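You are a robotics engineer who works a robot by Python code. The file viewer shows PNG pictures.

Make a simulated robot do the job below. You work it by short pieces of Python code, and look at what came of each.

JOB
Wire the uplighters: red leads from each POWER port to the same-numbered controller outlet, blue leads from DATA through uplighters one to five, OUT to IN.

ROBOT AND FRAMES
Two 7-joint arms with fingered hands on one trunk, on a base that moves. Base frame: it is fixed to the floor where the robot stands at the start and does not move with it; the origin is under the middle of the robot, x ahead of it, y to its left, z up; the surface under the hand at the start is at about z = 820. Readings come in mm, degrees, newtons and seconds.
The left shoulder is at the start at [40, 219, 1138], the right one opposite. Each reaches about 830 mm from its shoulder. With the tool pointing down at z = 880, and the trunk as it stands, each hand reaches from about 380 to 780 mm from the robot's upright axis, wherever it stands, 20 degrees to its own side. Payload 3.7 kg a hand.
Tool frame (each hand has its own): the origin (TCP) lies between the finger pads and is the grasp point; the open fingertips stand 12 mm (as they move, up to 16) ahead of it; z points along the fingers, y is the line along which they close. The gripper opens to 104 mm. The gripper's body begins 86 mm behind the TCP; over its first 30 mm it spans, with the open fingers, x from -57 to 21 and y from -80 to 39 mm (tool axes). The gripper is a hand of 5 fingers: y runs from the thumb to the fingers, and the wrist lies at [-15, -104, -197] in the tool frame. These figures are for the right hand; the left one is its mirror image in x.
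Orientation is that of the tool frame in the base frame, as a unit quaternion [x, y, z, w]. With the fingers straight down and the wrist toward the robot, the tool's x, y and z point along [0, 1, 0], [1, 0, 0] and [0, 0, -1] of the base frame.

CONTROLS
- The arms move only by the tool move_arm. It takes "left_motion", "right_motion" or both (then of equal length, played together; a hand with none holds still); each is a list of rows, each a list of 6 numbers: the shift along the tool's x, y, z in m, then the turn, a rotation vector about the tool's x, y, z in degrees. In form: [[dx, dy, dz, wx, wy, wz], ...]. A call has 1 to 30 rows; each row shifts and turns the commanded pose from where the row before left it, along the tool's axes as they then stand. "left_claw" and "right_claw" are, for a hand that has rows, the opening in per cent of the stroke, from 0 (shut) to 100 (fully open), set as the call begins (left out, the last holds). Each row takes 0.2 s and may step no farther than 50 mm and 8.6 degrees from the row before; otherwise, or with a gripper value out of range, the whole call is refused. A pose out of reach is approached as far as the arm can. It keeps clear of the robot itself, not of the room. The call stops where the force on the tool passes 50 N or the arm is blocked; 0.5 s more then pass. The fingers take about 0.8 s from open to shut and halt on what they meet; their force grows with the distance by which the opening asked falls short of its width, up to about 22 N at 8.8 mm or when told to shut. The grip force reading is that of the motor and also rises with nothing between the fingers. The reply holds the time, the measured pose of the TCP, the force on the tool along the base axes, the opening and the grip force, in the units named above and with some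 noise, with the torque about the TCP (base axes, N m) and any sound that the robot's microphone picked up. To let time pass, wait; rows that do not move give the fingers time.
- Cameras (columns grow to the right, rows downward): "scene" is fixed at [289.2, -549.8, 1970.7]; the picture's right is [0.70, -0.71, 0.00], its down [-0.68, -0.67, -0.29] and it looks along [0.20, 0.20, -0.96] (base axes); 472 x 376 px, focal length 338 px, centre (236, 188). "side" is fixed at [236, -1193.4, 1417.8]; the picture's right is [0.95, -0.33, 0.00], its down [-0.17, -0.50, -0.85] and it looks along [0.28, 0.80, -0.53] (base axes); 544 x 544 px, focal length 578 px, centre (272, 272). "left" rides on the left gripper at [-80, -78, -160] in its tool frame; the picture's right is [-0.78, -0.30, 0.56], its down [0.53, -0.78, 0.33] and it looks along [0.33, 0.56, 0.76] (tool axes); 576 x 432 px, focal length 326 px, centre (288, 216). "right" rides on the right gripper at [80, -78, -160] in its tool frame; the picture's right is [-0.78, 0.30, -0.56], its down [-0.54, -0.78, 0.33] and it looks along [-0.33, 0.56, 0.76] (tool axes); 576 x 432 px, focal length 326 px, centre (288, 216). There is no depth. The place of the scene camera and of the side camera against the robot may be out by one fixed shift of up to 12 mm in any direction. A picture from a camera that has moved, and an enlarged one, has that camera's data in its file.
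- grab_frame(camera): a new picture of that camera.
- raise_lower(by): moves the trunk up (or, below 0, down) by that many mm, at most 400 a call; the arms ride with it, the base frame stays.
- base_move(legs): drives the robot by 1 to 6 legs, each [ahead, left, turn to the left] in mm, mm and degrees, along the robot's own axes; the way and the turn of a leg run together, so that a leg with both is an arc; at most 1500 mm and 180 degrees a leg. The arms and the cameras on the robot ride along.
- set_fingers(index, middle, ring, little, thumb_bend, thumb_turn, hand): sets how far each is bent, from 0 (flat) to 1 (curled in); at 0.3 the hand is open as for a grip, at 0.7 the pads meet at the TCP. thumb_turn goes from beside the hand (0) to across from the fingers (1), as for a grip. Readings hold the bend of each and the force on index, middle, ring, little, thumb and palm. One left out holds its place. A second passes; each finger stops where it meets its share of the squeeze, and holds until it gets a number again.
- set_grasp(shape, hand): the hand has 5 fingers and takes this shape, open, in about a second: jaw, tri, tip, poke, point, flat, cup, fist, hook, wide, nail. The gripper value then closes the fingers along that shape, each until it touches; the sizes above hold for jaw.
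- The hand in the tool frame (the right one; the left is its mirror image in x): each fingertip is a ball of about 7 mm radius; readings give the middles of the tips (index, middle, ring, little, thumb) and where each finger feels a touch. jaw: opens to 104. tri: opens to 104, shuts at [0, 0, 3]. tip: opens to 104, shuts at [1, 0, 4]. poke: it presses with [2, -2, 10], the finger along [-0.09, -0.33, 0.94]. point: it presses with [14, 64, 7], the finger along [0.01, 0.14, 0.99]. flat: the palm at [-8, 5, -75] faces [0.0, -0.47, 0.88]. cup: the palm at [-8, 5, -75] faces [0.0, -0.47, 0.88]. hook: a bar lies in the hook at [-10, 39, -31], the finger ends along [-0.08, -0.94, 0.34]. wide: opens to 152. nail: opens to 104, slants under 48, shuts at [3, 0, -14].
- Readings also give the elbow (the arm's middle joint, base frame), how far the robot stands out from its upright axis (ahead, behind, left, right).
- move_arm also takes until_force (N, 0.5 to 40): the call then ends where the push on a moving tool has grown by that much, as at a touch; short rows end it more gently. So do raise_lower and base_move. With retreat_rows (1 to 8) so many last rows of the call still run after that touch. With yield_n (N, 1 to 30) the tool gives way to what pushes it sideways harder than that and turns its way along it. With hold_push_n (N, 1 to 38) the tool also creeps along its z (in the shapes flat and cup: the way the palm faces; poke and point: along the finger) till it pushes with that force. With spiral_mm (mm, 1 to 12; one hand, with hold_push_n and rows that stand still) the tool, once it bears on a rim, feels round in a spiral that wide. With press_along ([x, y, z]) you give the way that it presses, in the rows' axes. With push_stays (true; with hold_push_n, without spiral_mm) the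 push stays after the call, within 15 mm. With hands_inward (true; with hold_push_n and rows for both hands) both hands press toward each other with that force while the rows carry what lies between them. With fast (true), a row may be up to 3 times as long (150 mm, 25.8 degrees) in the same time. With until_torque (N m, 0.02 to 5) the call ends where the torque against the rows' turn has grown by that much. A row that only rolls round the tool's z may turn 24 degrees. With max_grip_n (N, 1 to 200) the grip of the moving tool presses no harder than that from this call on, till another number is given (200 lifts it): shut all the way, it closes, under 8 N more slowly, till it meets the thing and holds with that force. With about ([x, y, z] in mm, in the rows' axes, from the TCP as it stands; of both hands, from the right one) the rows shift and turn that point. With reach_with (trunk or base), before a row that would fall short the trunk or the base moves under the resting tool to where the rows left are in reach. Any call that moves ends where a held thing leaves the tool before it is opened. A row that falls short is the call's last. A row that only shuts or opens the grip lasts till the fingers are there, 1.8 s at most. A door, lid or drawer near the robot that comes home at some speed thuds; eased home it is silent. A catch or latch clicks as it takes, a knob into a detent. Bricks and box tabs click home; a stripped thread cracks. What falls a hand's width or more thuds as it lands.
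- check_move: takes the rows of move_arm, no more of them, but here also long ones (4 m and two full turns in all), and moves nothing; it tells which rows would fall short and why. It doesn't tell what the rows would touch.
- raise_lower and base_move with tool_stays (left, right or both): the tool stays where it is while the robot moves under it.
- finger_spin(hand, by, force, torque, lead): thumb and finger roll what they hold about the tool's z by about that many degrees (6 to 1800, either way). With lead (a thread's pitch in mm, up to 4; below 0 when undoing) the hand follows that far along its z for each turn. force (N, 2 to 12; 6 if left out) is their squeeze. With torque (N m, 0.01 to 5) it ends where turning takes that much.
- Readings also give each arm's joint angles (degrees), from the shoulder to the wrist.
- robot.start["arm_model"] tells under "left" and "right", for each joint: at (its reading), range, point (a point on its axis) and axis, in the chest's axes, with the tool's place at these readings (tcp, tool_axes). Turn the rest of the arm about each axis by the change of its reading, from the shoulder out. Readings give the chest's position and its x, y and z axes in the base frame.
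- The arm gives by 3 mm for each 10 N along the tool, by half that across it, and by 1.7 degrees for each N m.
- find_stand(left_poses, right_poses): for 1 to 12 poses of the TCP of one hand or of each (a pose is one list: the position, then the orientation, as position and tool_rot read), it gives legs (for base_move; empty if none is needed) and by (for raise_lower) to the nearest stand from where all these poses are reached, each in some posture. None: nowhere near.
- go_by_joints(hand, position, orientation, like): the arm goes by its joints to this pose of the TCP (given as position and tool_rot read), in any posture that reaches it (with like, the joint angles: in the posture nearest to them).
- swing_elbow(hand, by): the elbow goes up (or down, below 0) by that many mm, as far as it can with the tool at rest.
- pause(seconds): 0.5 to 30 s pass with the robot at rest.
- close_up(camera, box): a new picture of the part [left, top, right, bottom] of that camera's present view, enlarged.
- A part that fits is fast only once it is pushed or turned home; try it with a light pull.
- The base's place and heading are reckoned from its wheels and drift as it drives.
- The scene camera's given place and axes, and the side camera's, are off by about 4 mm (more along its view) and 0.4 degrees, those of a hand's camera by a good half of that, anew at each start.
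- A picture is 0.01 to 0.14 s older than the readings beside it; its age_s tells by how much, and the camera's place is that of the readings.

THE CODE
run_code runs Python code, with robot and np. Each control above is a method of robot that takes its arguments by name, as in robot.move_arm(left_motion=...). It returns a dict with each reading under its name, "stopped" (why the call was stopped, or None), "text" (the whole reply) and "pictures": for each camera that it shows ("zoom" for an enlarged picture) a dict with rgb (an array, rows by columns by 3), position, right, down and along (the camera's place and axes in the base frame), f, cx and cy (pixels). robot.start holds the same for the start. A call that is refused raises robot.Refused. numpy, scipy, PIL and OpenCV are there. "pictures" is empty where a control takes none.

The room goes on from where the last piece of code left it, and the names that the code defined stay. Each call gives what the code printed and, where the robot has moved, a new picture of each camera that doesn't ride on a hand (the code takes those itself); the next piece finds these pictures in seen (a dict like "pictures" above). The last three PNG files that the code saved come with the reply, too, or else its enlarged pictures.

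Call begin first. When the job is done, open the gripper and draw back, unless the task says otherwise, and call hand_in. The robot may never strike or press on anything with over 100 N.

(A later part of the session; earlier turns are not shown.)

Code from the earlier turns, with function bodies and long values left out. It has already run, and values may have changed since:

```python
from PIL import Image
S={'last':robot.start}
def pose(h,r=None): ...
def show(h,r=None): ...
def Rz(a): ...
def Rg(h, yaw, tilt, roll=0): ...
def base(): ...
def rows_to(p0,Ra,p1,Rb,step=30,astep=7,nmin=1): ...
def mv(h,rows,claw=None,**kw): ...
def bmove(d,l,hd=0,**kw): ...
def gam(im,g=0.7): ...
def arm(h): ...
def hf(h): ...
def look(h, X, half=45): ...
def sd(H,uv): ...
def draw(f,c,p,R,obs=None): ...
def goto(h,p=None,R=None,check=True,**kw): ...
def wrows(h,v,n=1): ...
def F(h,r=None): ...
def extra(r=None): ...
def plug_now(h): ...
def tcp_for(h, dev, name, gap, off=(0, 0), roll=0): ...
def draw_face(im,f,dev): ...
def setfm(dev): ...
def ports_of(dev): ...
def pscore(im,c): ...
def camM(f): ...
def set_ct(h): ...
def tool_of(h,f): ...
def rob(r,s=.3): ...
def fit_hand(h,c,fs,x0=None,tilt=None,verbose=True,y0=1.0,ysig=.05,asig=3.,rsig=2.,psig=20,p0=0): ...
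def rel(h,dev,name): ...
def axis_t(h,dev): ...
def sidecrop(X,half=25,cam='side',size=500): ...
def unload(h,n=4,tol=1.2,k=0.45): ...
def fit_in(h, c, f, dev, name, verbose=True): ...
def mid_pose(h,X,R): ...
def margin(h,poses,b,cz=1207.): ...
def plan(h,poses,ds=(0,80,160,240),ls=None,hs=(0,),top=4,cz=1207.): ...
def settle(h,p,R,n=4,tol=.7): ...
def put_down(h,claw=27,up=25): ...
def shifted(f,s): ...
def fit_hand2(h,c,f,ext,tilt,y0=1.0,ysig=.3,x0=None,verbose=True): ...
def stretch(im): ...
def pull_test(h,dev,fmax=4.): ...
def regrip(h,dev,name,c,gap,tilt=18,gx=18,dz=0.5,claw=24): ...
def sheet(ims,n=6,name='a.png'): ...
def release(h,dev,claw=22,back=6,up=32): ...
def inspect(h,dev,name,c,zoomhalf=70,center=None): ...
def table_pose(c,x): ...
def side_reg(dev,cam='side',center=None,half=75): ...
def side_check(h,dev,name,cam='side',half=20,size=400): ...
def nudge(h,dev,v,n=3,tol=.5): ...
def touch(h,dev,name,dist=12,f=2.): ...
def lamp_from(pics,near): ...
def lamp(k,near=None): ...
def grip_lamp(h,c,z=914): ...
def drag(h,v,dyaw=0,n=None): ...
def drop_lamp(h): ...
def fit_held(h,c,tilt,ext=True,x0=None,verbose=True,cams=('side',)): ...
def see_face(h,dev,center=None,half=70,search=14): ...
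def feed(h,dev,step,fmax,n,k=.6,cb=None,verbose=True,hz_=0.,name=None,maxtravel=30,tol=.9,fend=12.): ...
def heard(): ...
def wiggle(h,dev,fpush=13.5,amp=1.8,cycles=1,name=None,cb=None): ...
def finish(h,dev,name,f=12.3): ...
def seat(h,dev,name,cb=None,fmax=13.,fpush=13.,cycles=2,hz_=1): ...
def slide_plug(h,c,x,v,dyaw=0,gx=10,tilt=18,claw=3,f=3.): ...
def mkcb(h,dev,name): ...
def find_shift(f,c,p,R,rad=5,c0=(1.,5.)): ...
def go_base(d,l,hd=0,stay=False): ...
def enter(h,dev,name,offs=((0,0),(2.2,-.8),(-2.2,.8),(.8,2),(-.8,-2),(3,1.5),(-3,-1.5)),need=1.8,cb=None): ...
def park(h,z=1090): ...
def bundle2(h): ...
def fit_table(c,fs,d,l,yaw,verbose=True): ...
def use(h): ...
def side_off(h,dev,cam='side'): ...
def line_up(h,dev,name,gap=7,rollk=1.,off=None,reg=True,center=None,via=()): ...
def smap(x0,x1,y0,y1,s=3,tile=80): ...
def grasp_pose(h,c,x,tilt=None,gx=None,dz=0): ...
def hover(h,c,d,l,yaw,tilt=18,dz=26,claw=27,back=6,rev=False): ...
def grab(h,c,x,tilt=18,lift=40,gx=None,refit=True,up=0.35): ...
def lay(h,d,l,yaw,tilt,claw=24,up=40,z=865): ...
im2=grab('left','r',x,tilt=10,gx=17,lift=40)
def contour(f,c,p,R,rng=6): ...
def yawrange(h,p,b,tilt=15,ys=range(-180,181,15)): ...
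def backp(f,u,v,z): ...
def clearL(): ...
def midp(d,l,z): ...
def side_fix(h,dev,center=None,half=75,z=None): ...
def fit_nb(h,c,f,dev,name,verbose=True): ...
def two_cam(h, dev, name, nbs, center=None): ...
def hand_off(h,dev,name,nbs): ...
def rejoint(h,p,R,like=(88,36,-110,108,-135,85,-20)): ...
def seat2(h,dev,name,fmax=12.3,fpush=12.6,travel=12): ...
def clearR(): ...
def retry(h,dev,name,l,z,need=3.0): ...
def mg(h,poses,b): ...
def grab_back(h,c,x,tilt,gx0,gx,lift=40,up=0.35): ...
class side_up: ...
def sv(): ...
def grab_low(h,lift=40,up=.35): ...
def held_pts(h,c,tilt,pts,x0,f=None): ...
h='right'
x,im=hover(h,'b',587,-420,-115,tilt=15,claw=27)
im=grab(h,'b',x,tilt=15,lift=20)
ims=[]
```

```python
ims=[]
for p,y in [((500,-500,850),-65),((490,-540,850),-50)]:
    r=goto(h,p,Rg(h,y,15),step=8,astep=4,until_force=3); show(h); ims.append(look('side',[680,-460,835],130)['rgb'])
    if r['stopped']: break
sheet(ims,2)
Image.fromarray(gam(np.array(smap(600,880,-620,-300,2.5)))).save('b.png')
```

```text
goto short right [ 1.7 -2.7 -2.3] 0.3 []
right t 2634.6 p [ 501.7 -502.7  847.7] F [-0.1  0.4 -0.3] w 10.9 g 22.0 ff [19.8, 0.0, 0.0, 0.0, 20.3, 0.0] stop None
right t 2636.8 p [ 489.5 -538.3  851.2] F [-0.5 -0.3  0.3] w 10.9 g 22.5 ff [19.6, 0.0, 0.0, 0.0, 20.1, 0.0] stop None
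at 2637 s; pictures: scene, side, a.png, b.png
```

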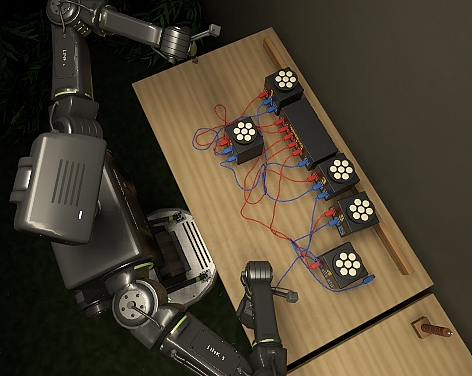

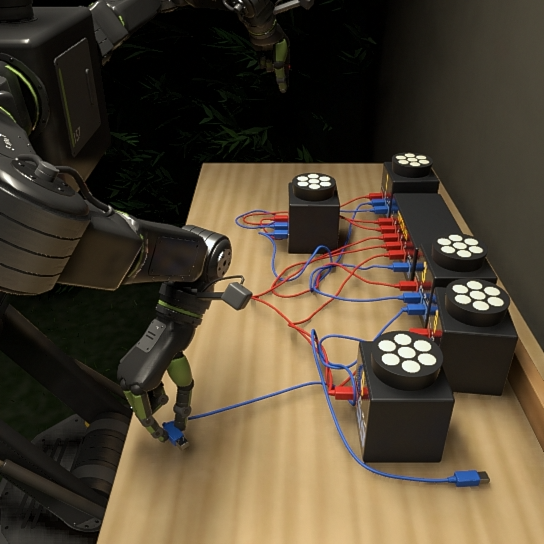

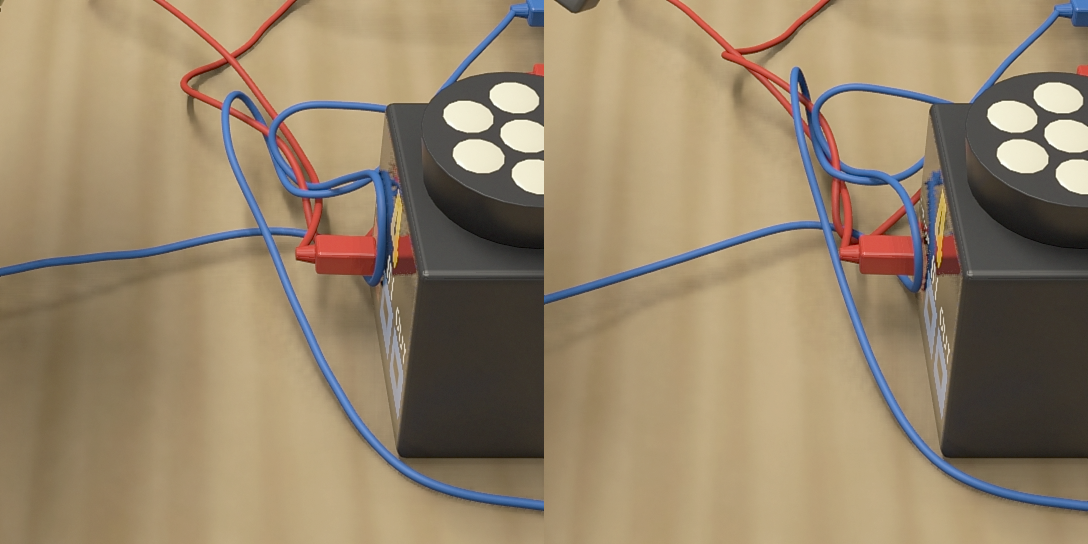

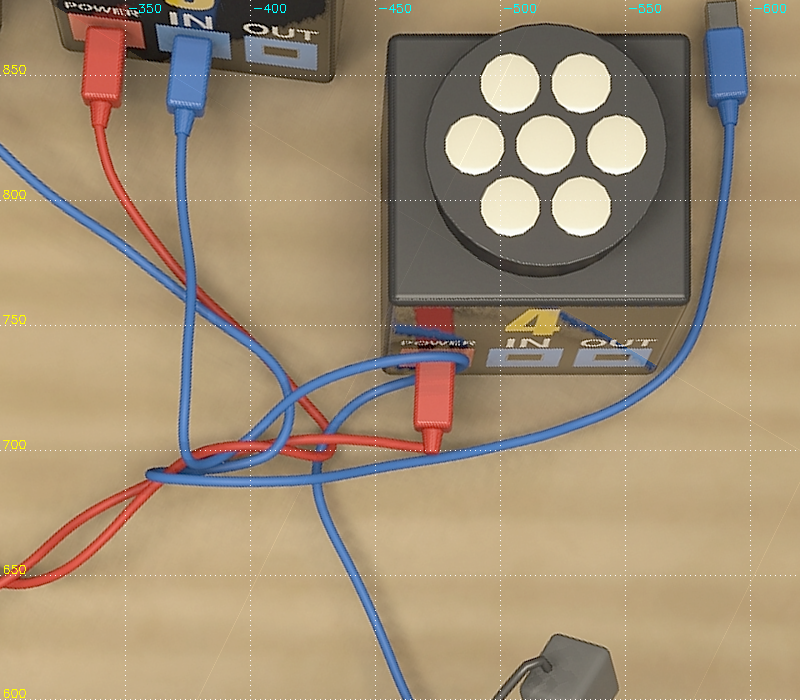

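```python
goto(h,[520,-555,852],Rg(h,-30,15),step=8,astep=4); put_down(h,27,40); show(h)
z=look(h,[525,-558,826],55); sheet([z['rgb']],1)
for b in [(217,-147,0),(230,-250,0),(235,-310,0)]:
    print(b,mg(h,[([840,-592,838],90,18),([760,-600,838],90,18),([670,-612,838],90,18),([840,-592,838],70,18),([670,-612,838],70,18),([660,-612,830],0,18),([700,-509,858],0,15),([700,-543,858],0,15),([525,-558,830],-30,15)],b))
```

```text
right t 2645.5 p [ 518.8 -555.3  872.4] F [-0.1 -0.8  0. ] w 26.3 g 0.0 ff [0.0, 0.0, 0.0, 0.0, 0.0, 0.0] stop None
(217, -147, 0) [-1, -1, -1, 16, 45, 19, 26, 28, 15]
(230, -250, 0) [1, 17, 29, 42, 14, 22, 21, 21, 15]
(235, -310, 0) [24, 42, 30, 29, 8, 20, 20, 20, 17]
at 2645 s; pictures: scene, side, a.png
```

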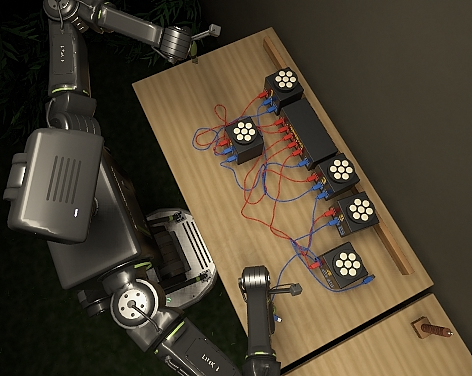

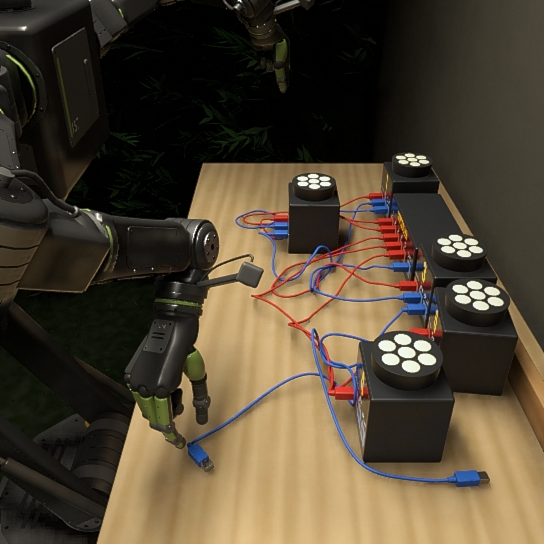

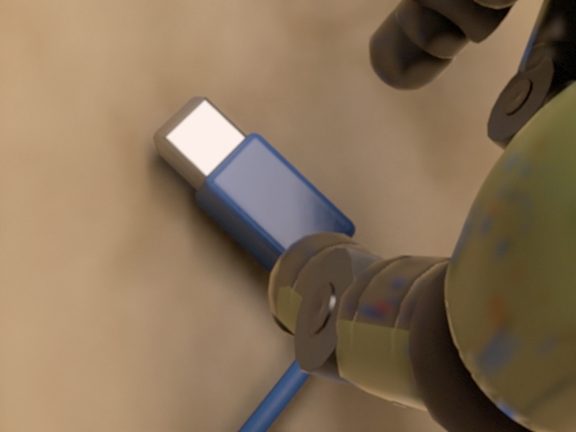

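```python
goto(h,[530,-540,960]); goto(h,[620,-500,1020],Rg(h,20,12)); bmove(232,-305); 
print(lamp('4',(778,-507)))
goto(h,[760,-630,1010],Rg(h,80,18),claw=3); arm(h)
goto(h,[836,-612,985],Rg(h,85,18)); arm(h)
f=look(h,[850,-592,826],70); x,(pp,RR)=fit_table('b',[f],856,-592,0); sheet([draw(f,'b',pp,RR),hf(h)['rgb']],2); print(f['position'])
```

```text
goto short right [ 1.1  0.4 -3.6] 0.4 []
base [ 234.1 -308.8   -0.2] None
[ 778.2 -507.2    0.1]
right q [ 104.6   72.2 -112.   105.5 -106.3   43.9 -122.4] elbow [ 390.  -823.2 1241.6] chest [ 236.5 -308.2 1217.4]
right q [  97.7   58.  -109.8   85.6  -95.1   37.2 -136.3] elbow [ 455.1 -786.1 1235.1] chest [ 236.5 -308.4 1217.2]
plug b [855.0, -592.8, 4.8, 0.0] n 174 mad 0.04
[ 759.8 -581.4 1163.4]
at 2654 s; pictures: scene, side, a.png
```

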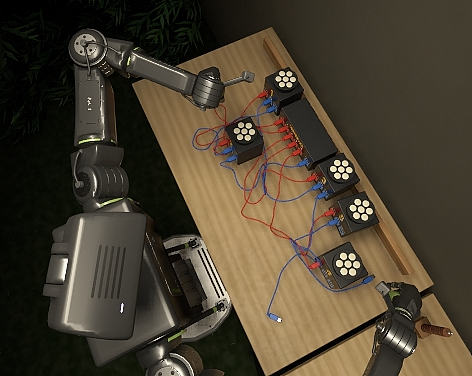

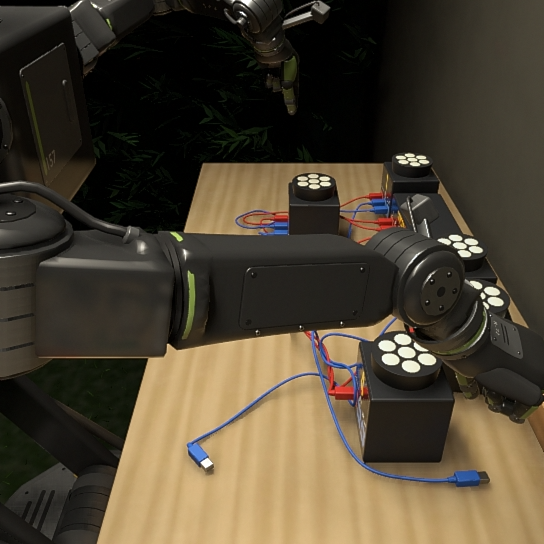

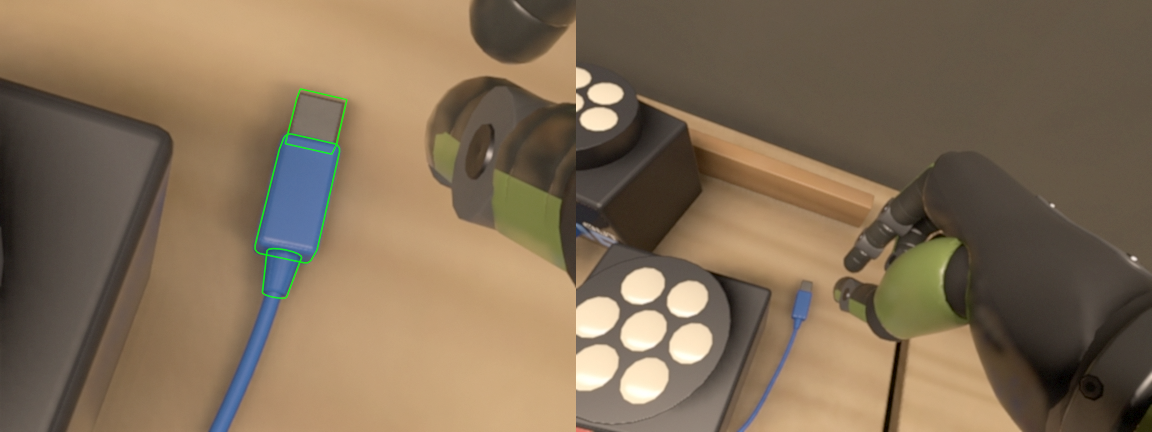

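```python
R=Rg(h,92,18); c=np.array([841.,-594.,0]); p=c+[0,0,855]-R@[0,0,3.6]
r=goto(h,[p[0],p[1]-6,900],R,step=10,until_force=4); print(r['stopped'])
print(settle(h,p,R,n=3,tol=.8))
r=mv(h,wrows(h,[0,0,-22],22),until_force=2.); r=mv(h,[[0]*6]*2); print('on top',(pose(h)[0]+pose(h)[1]@[0,0,3.6]),F(h),r['right_finger forces'])
sheet([look(h,[841,-594,830],45)['rgb'],look('side',[841,-594,835],45)['rgb'][56:488]],2)
```

```text
None
[-1.5  0.3  1.8]
on top [ 841.4 -595.9  841.3] [-0.4  0.2  1.9] [1.4, 0.0, 0.0, 0.0, 0.1, 0.0]
at 2665 s; pictures: scene, side, a.png
```

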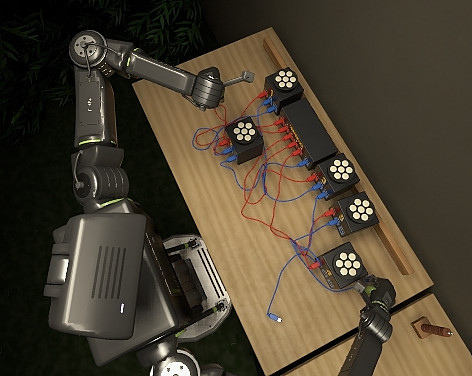

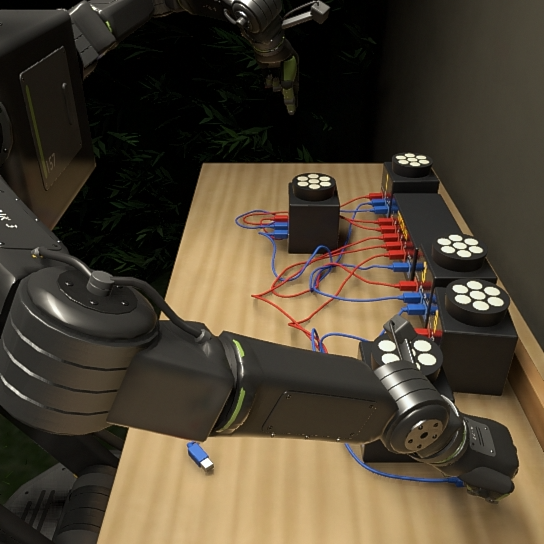

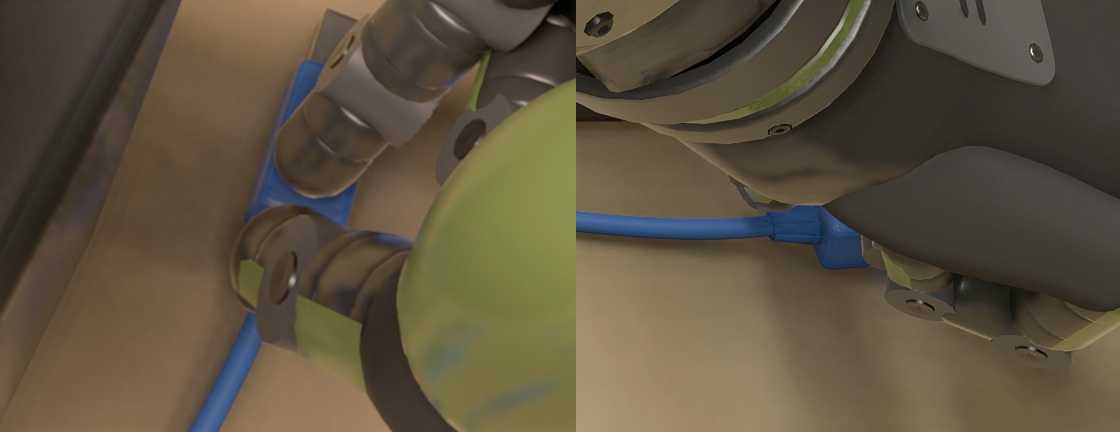

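```python
def slide_on(h,v,f=2.5):
    p,R=pose(h); dn=list(map(float,R.T@[0,0,-1])); rows=rows_to(p,R,p+np.r_[v,0],R,3,3)
    r=mv(h,rows,hold_push_n=f,press_along=dn); print(pose(h)[0],F(h),r['right_finger forces'],r['stopped'],extra())
    return look(h,pose(h)[0]-[0,0,10],60)['rgb']
ims=[slide_on(h,[-25,-3]),slide_on(h,[-50,-8])]; sheet(ims,2)
```

```text
[ 815.8 -599.2  841. ] [ 0.4 -1.2  0. ] [0.0, 0.0, 0.1, 0.1, 0.0, 0.0] None []
[ 765.5 -607.7  835.1] [-0.6 -0.5  3.1] [0.1, 0.1, 0.0, 0.1, 0.0, 0.1] None []
at 2671 s; pictures: scene, side, a.png
```

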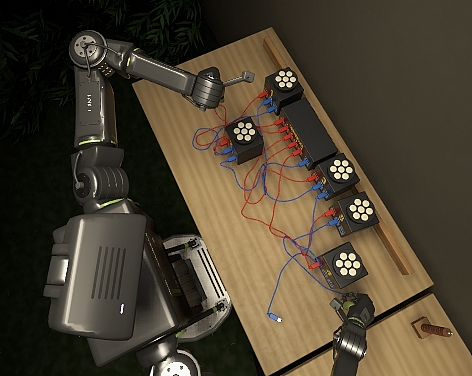

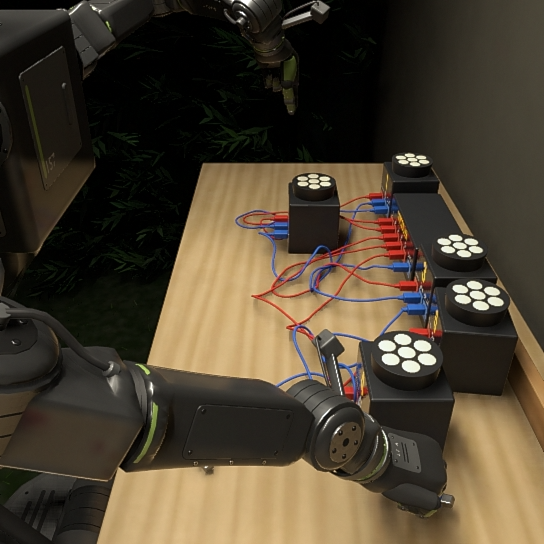

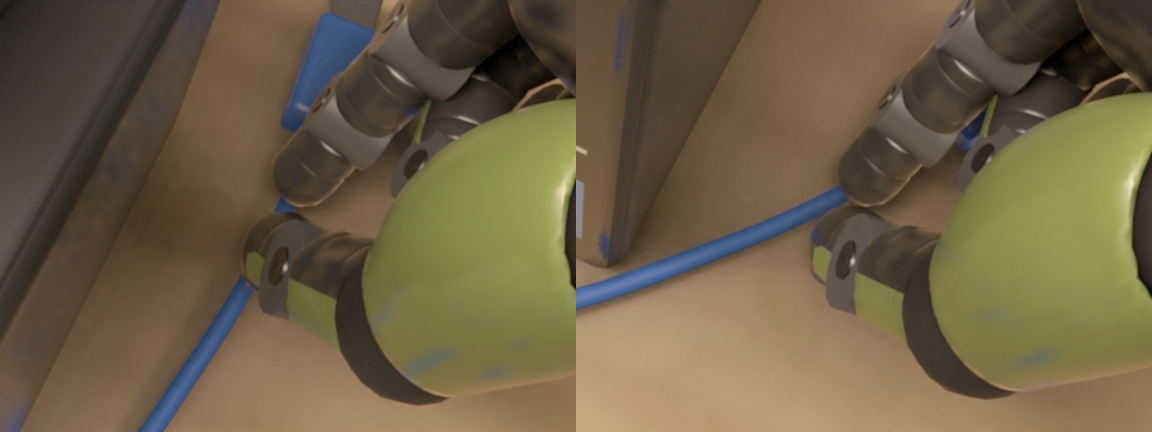

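```python
mv(h,wrows(h,[0,0,60],6)); goto(h,[800,-640,950],Rg(h,70,18))
f=look(h,[790,-620,826],70); sheet([f['rgb'],hf(h)['rgb']],2); S['f']=f
```

```text
at 2674 s; pictures: scene, side, a.png
```

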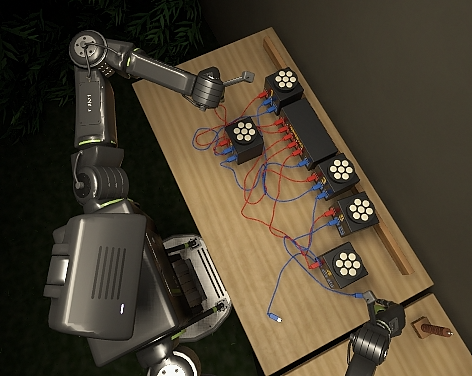

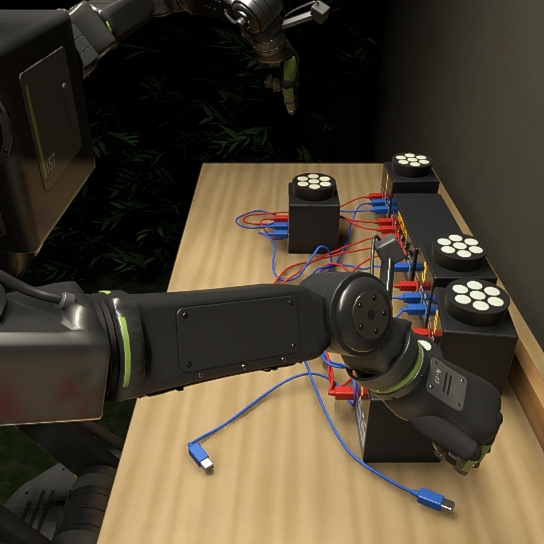

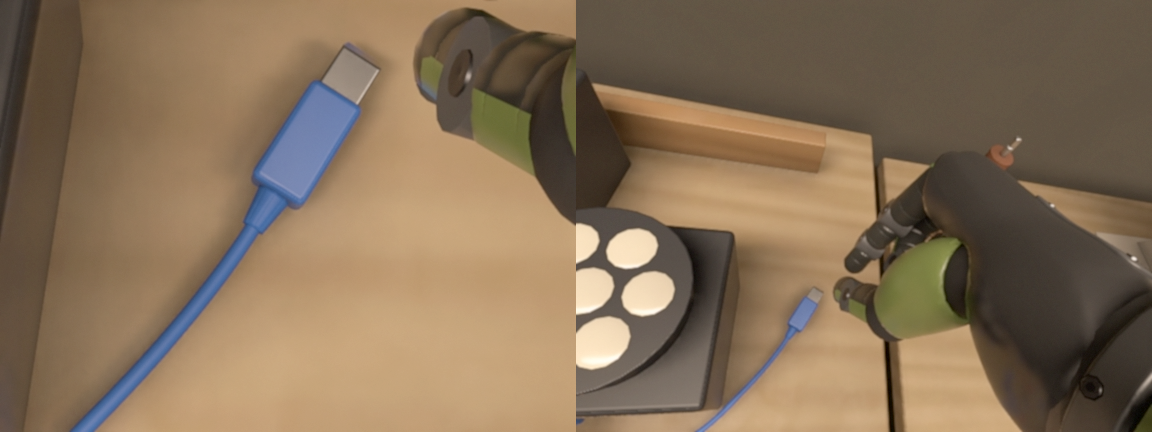

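```python
x,(pp,RR)=fit_table('b',[S['f']],808,-630,-27)
c=np.r_[x[:2],0]-Rz(x[2])[:,0]*13; R=Rg(h,x[2]+90,18); p=c+[0,0,858]-R@[0,0,3.6]
r=goto(h,[p[0],p[1],890],R,step=10,until_force=4); settle(h,p,R,n=2,tol=1)
f=look(h,[c[0],c[1],826],45); x,(pp,RR)=fit_table('b',[f],*x[:3]); im0=draw(f,'b',pp,RR)
c=np.r_[x[:2],0]-Rz(x[2])[:,0]*11; p=c+[0,0,850]-R@[0,0,3.6]; print(settle(h,p,R,n=3,tol=.7))
r=mv(h,wrows(h,[0,0,-16],16),until_force=3.5); r=mv(h,[[0]*6]*2); print('on top',(pose(h)[0]+pose(h)[1]@[0,0,3.6]),F(h),r['right_finger forces'])
sheet([im0,look(h,pose(h)[0]-[0,0,10],45)['rgb']],2)
```

```text
plug b [807.3, -623.4, -29.9, 0.0] n 154 mad 0.12
goto short right [-1.4  2.7 -0.8] 0.3 []
plug b [816.4, -628.0, -20.7, 0.0] n 73 mad 0.28
[0.7 0.7 0.4]
on top [ 806.8 -623.2  841.9] [0.2 0.3 2.2] [0.1, 0.0, 0.1, 0.0, 1.0, 0.1]
at 2685 s; pictures: scene, side, a.png
```

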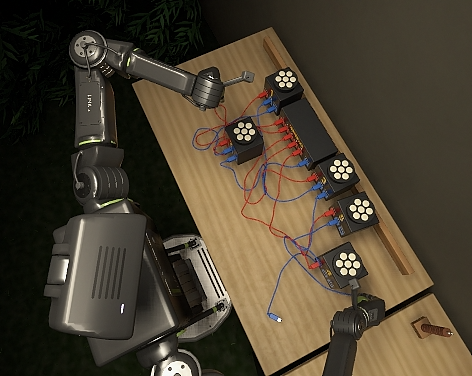

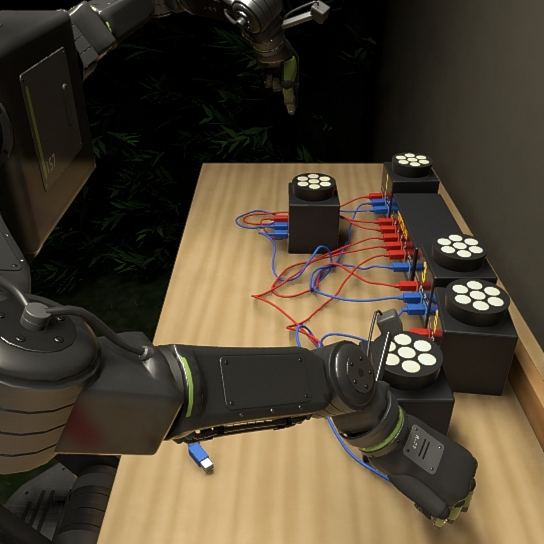

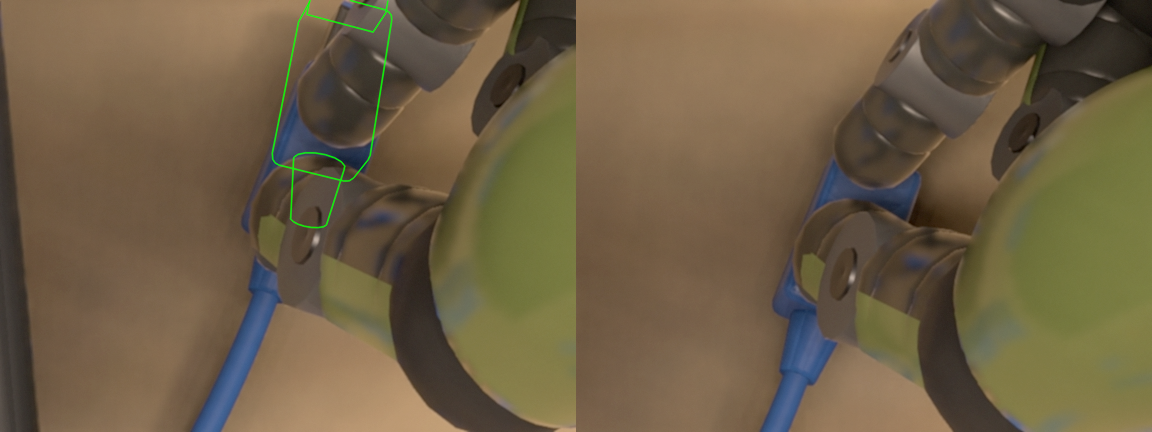

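```python
def slide2(h,v,f=4.,step=12):
    v=np.r_[v,0.]; n=int(np.ceil(np.linalg.norm(v)/step))
    for i in range(n):
        for k in range(3):
            e=F(h)[2]-f
            if abs(e)<1.3: break
            mv(h,wrows(h,[0,0,np.clip(e*.45,-1.5,1.5)])+[[0]*6]*2)
        r=mv(h,wrows(h,v/n,3)+[[0]*6]*2); print(pose(h)[0],F(h),r[h+'_finger forces'])
    return look(h,pose(h)[0]-[0,0,10],55)['rgb']
ims=[slide2(h,[-24,5])]; ims.append(slide2(h,[-36,0])); sheet(ims,2)
```

```text
[ 798.2 -623.6  845.2] [ 0.4 -0.5  4.5] [4.5, 0.0, 0.1, 0.0, 0.0, 0.0]
[ 790.5 -623.4  843.9] [ 1.  -0.3  3.1] [2.9, 0.0, 0.0, 0.1, 0.0, 0.1]
[ 782.9 -620.6  845.3] [ 0.5 -0.5  3.6] [2.5, 0.1, 0.1, 0.0, 0.0, 0.0]
[ 770.1 -620.5  842.6] [-0.2  0.  -0.2] [0.1, 0.0, 0.0, 0.0, 0.0, 0.0]
[ 758.1 -620.1  838. ] [-0.3 -0.3  0.3] [0.1, 0.1, 0.0, 0.0, 0.1, 0.0]
[ 744.8 -619.9  833.1] [-0.1  0.1  0. ] [0.1, 0.0, 0.0, 0.0, 0.0, 0.1]
at 2700 s; pictures: scene, side, a.png
```

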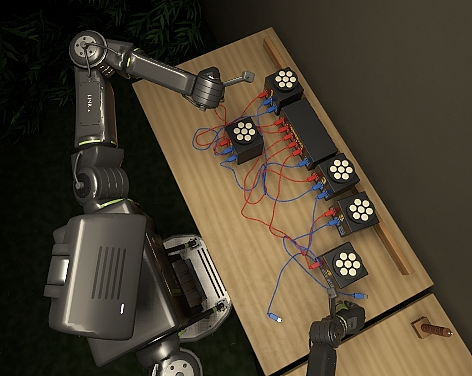

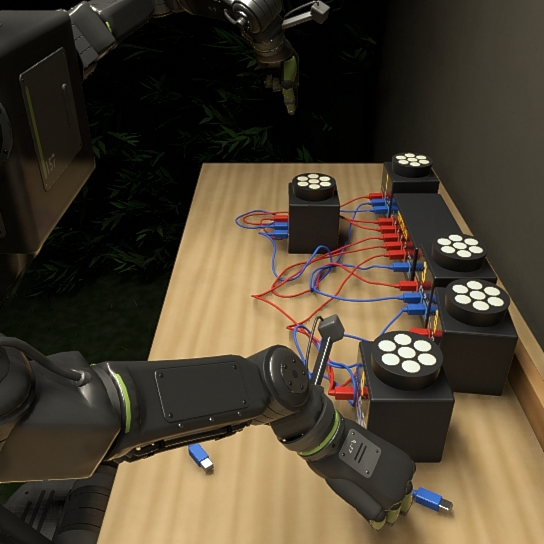

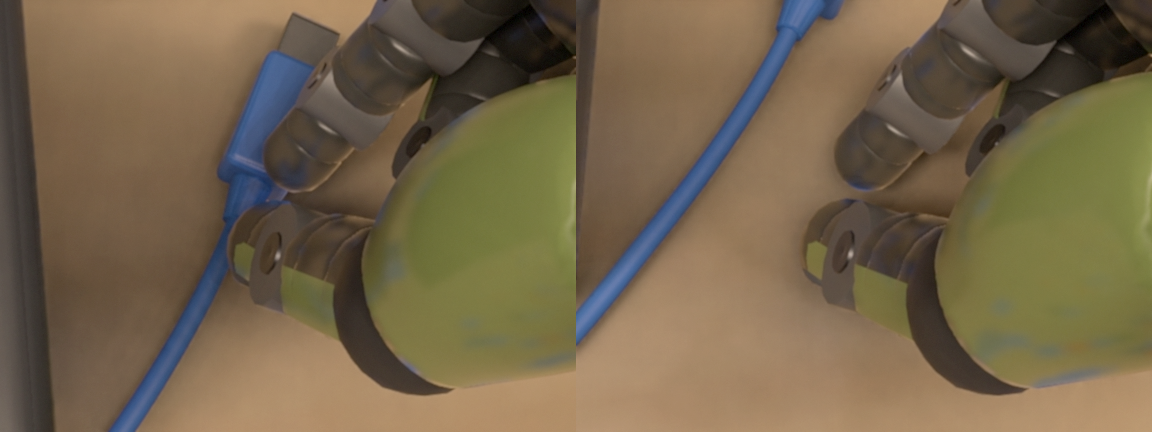

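```python
mv(h,wrows(h,[0,0,28],4)); R=Rg(h,75,18); off=R@[0,0,3.6]
print(settle(h,np.array([781,-591,850])-off,R,n=2,tol=1))
im0=look(h,[781,-595,826],55)['rgb']
r=mv(h,wrows(h,[0,0,-24],20),until_force=2); r=mv(h,[[0]*6]*2); print(pose(h)[0]+off,F(h),r['right_finger forces'])
mv(h,wrows(h,[0,0,0.6+0.35*max(0,F(h)[2])])+[[0]*6]*2)
sheet([im0,look(h,[781,-595,826],55)['rgb']],2)
```

```text
[ 0.  -0.1 -0.5]
[ 780.5 -590.6  829.2] [0.  0.1 0.2] [0.0, 0.1, 0.0, 0.1, 0.5, 0.1]
at 2709 s; pictures: scene, side, a.png
```

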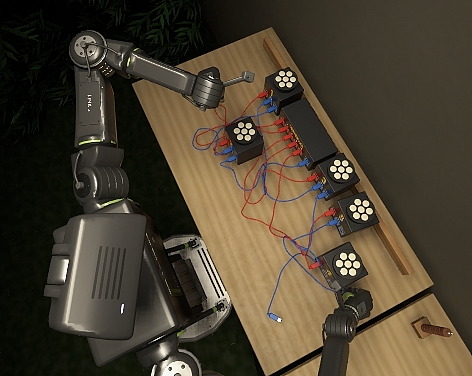

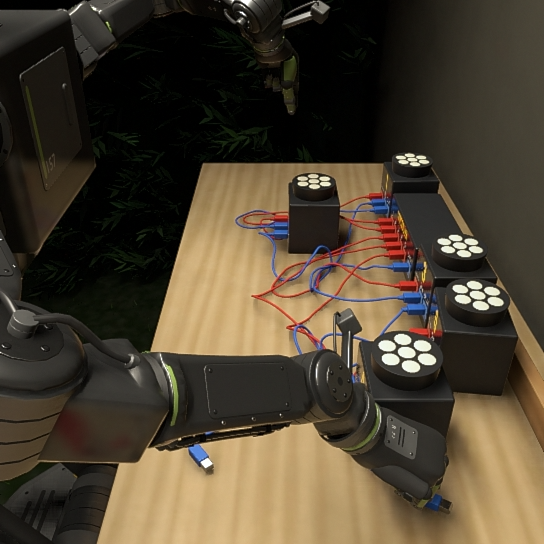

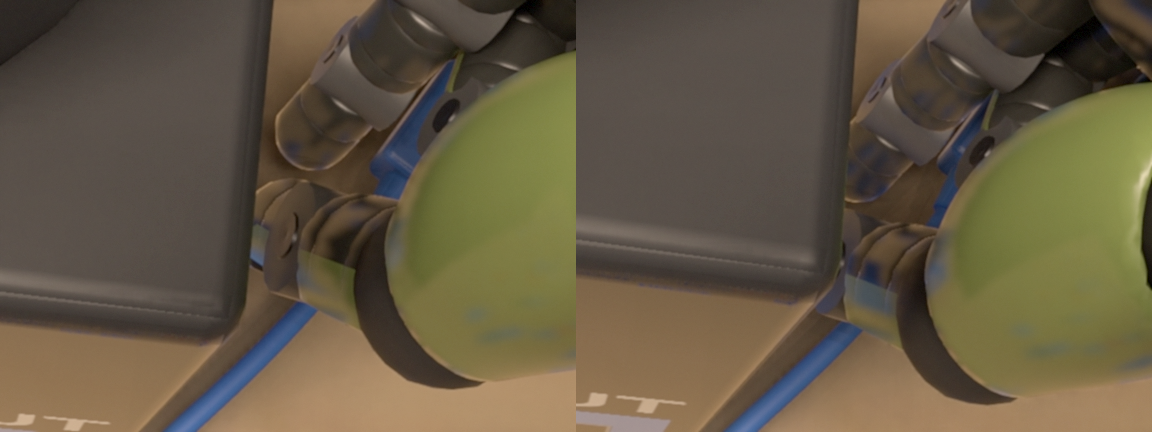

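```python
ims=[]
for v in ([-45,-10],[-50,-5]):
    for i in range(3):
        z=(pose(h)[0]+off)[2]; fz=F(h)[2]; dz=np.clip(829-z,-1,1) if fz<1 else 0.4*fz
        r=mv(h,wrows(h,[v[0]/3,v[1]/3,dz],4)+[[0]*6]); print(pose(h)[0]+off,F(h),r['stopped'])
    ims.append(look(h,pose(h)[0],90)['rgb'])
sheet(ims,2)
```

```text
[ 765.2 -595.1  830.9] [-0.4 -0.1  0.1] None
[ 749.6 -598.3  829.3] [ 1.1 -1.4  1.5] None
[ 734.8 -601.8  830.2] [0.8 0.3 1.9] None
[ 718.2 -603.5  829.9] [-0.1 -0.3  0. ] None
[ 702.  -605.8  830.2] [ 0.1 -0.3  1.2] None
[ 684.8 -609.   828.3] [-1.5  0.2  1.1] None
at 2716 s; pictures: scene, side, a.png
```

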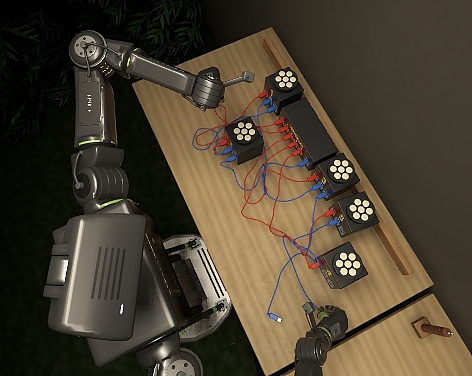

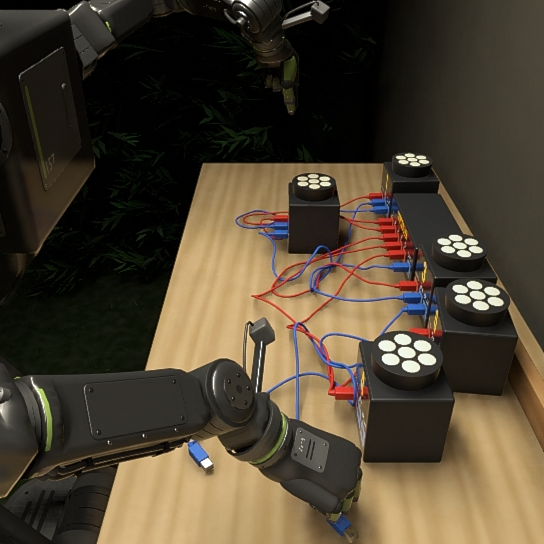

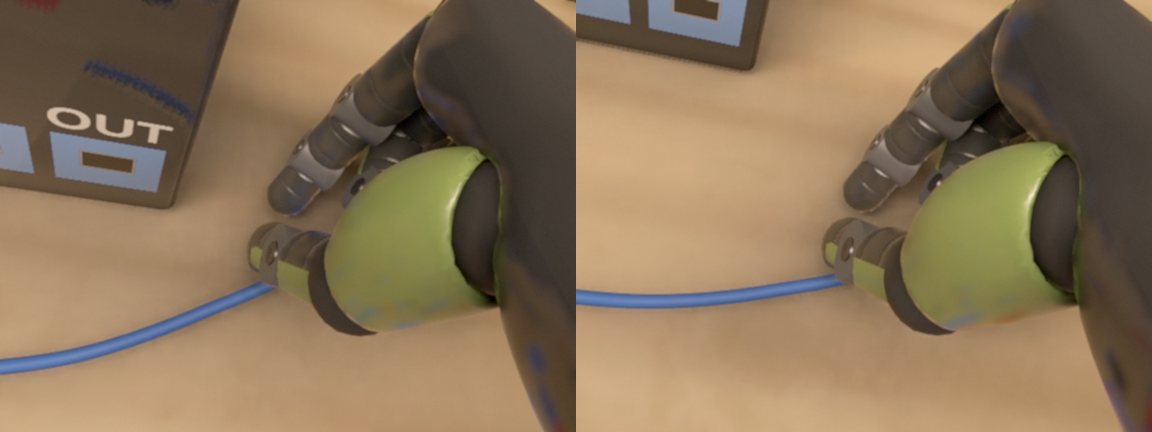

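```python
mv(h,wrows(h,[4,3,0],2)); mv(h,wrows(h,[0,0,100],8)); goto(h,[660,-630,990],Rg(h,20,15)); 
f=look(h,[695,-655,826],70); S['f']=f; sheet([f['rgb'],hf(h)['rgb']],2); print(lamp('4',(778,-507)))
```

```text
[ 778.2 -507.3    0.1]
at 2721 s; pictures: scene, side, a.png
```

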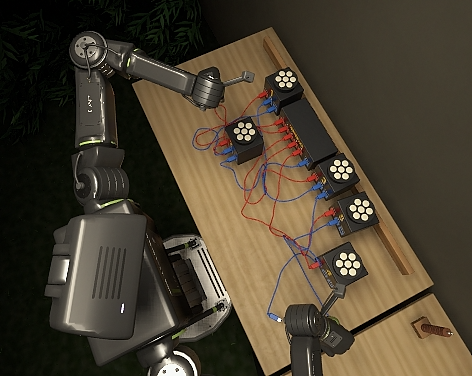

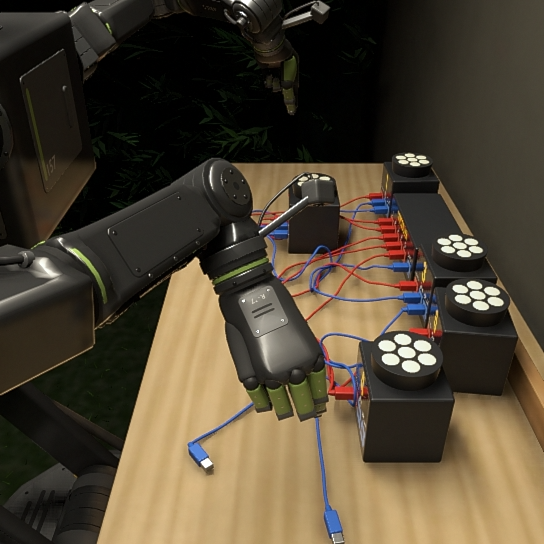

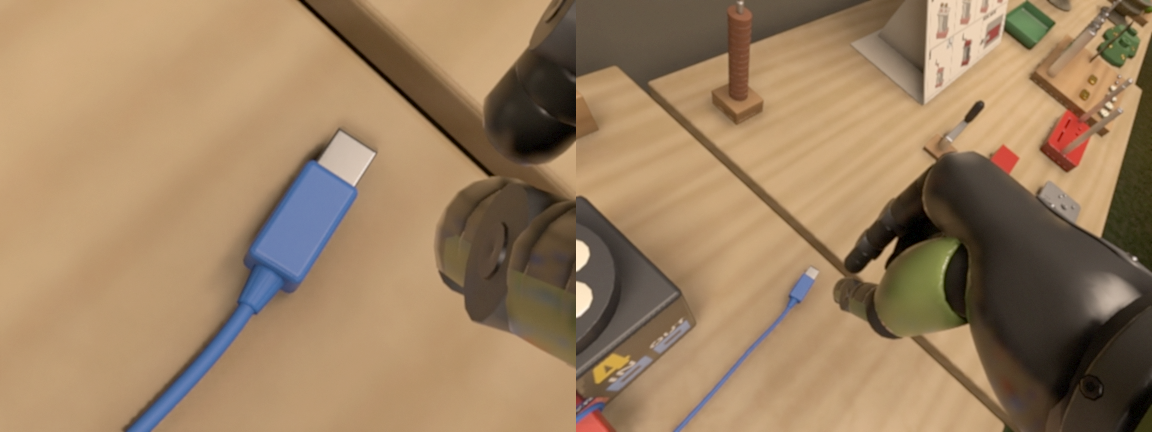

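```python
x,(pp,RR)=fit_table('b',[S['f']],700,-662,-72)
R=Rg(h,72,18); off=R@[0,0,3.6]
goto(h,[690,-615,930],R); print(settle(h,np.array([702,-592,850])-off,R,n=2,tol=1.5))
im0=look(h,[690,-595,826],70)['rgb']
r=mv(h,wrows(h,[0,0,-22],15),until_force=2); r=mv(h,[[0]*6]*2); print(pose(h)[0]+off,F(h),r['right_finger forces'])
ims=[im0]
for v in ([-50,4],[-50,14]):
    for i in range(3):
        z=(pose(h)[0]+off)[2]; fz=F(h)[2]; dz=np.clip(829.3-z,-1,1) if fz<1 else 0.4*fz
        r=mv(h,wrows(h,[v[0]/3,v[1]/3,dz],4)+[[0]*6]); print(pose(h)[0]+off,F(h),r['stopped'])
mv(h,wrows(h,[4,0,0],2)); mv(h,wrows(h,[0,0,100],8)); goto(h,[600,-600,980],Rg(h,10,15))
f=look(h,[620,-640,826],90); S['f']=f; sheet([im0,f['rgb']],2)
```

```text
plug b [690.9, -655.7, -79.3, 0.0] n 155 mad 0.13
[-0.3  0.3  0.8]
[ 701.3 -591.3  829.4] [-0.2 -0.1  0.1] [0.0, 0.0, 0.0, 0.0, 0.0, 0.0]
[ 683.2 -589.7  828.7] [ 0.5  0.2 -0.2] None
[ 667.9 -589.   829.9] [ 0.7 -0.4 -0.1] None
[ 649.  -586.7  829.4] [ 0.  -0.3 -0.3] None
[ 631.7 -583.1  829.8] [-0.9  0.5 -0.1] None
[ 617.3 -575.9  828.4] [0.3 0.5 1.7] None
[ 602.2 -572.1  830.3] [-0.7 -0.   2.2] None
Traceback (most recent call last):
  File "code266", line 11, in <module>
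    mv(h,wrows(h,[4,0,0],2)); mv(h,wrows(h,[0,0,100],8)); goto(h,[600,-600,980],Rg(h,10,15))
                                                          ~~~~^^^^^^^^^^^^^^^^^^^^^^^^^^^^^^
  File "code20", line 18, in goto
    if not ok: raise Short(t[:700])
               ^^^^^^^^^^^^^^^^^^^^
Short: right hand would fall short: row 3, 4 (row 3: joint 4 at its end (1 is at the shoulder); short by 5.0 mm and 6.0 degrees; another posture of the arm reaches the last pose; with reach_with the robot looks for a place from which the rows are in reach)
right fingertips at the last pose, as now bent (base frame): [[372.0, -771.0, 976.0], [352.0, -757.0, 1023.0], [334.0, -750.0, 1027.0], [322.0, -747.0, 1031.0], [374.0, -753.0, 977.0]]
at 2740 s; pictures: scene, side, 5053_zoom.png
```

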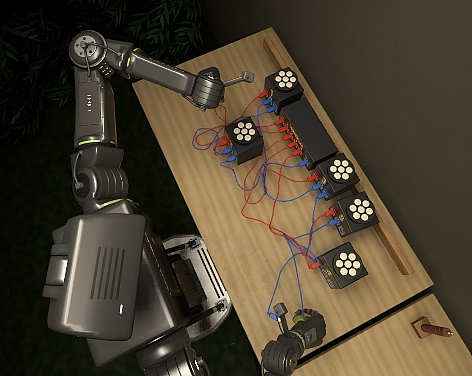

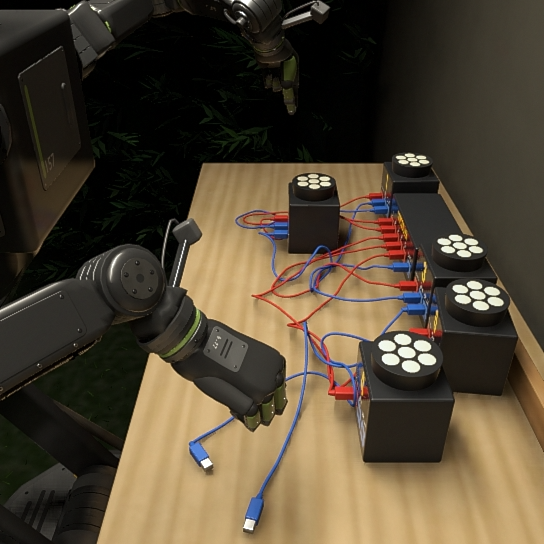

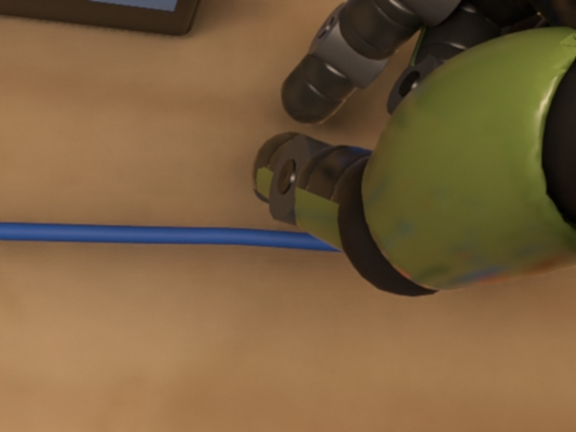

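```python
for b in [(217,-147,0),(225,-200,0),(230,-250,0)]:
    print(b,mg(h,[([595,-630,830],-105,18),([595,-630,900],-105,18),([620,-560,870],-50,18),([640,-509,870],0,18),([700,-509,858],0,18),([525,-558,830],-45,18),([700,-543,858],0,18)],b))
p=pose(h)[0]; goto(h,[p[0]+10,p[1]-15,950]); bmove(222,-200); arm(h)
b=base(); goto(h,[620,-560,980],Rg(h,0,15)); goto(h,[610,-610,960],Rg(h,-60,18)); arm(h)
f=look(h,[590,-635,826],70); S['f']=f; sheet([f['rgb'],hf(h)['rgb']],2)
```

```text
(217, -147, 0) [16, 11, 15, 21, 26, 15, 26]
(225, -200, 0) [17, 12, 15, 18, 22, 15, 24]
(230, -250, 0) [18, 14, 16, 17, 21, 16, 22]
base [ 217.6 -196.6   -0.1] None
right q [  -2.8   82.5  -13.7  139.2 -140.7   59.6  -94.5] elbow [ 274.8 -732.3 1164.8] chest [ 221.  -198.3 1212.6]
right q [  98.9   56.5 -115.7  102.4  -94.3  111.4   20.7] elbow [ 451.7 -674.1 1241.9] chest [ 222.8 -200.  1216.1]
at 2748 s; pictures: scene, side, a.png
```

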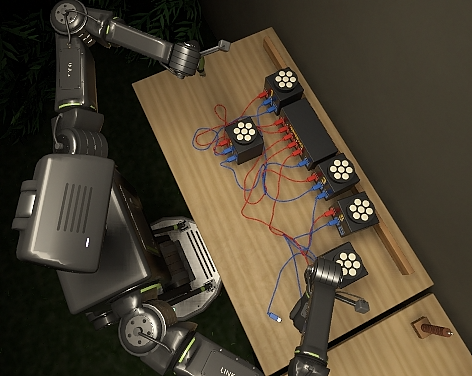

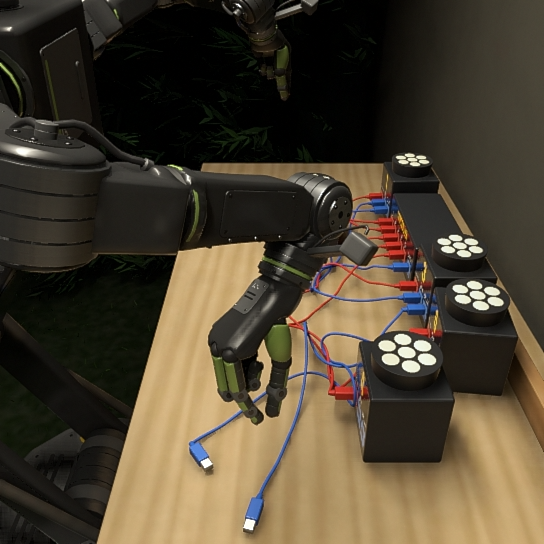

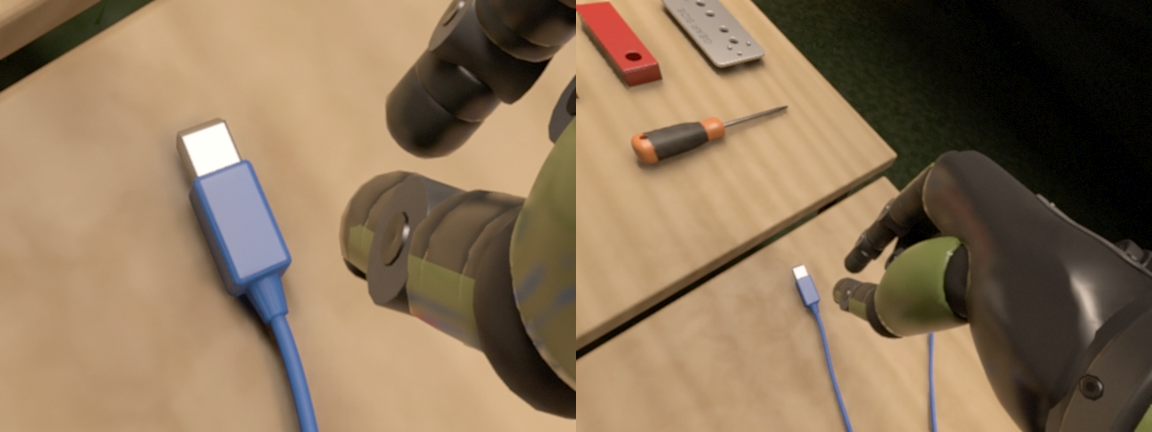

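```python
x,(pp,RR)=fit_table('b',[S['f']],585,-642,-103)
x,im=hover(h,'b',x[0],x[1],x[2],tilt=18,claw=27)
im2=grab(h,'b',x,tilt=18,lift=40); sheet([np.hstack([im,im2])],1); show(h)
```

```text
plug b [585.3, -637.1, -105.2, 0.0] n 109 mad 0.31
plug b [584.5, -638.4, -103.4, -0.0] n 72 mad 0.43
plug b [586.0, -635.6, -105.3, 0.0] n 85 mad 0.55
goto short right [0.8 0.6 4.5] 0.3 []
F [0.5 0.  0.8] mid [ 586.5 -630.8  840.1] err [-0.6  0.7]
Traceback (most recent call last):
  File "code268", line 3, in <module>
    im2=grab(h,'b',x,tilt=18,lift=40); sheet([np.hstack([im,im2])],1); show(h)
  File "code106", line 32, in grab
    if mid[2]>ZT+12.5: raise Exception('fingers stand high')
                       ^^^^^^^^^^^^^^^^^^^^^^^^^^^^^^^^^^^^^
Exception: fingers stand high
at 2761 s; pictures: scene, side, 5082_zoom.png, 5086_zoom.png
```

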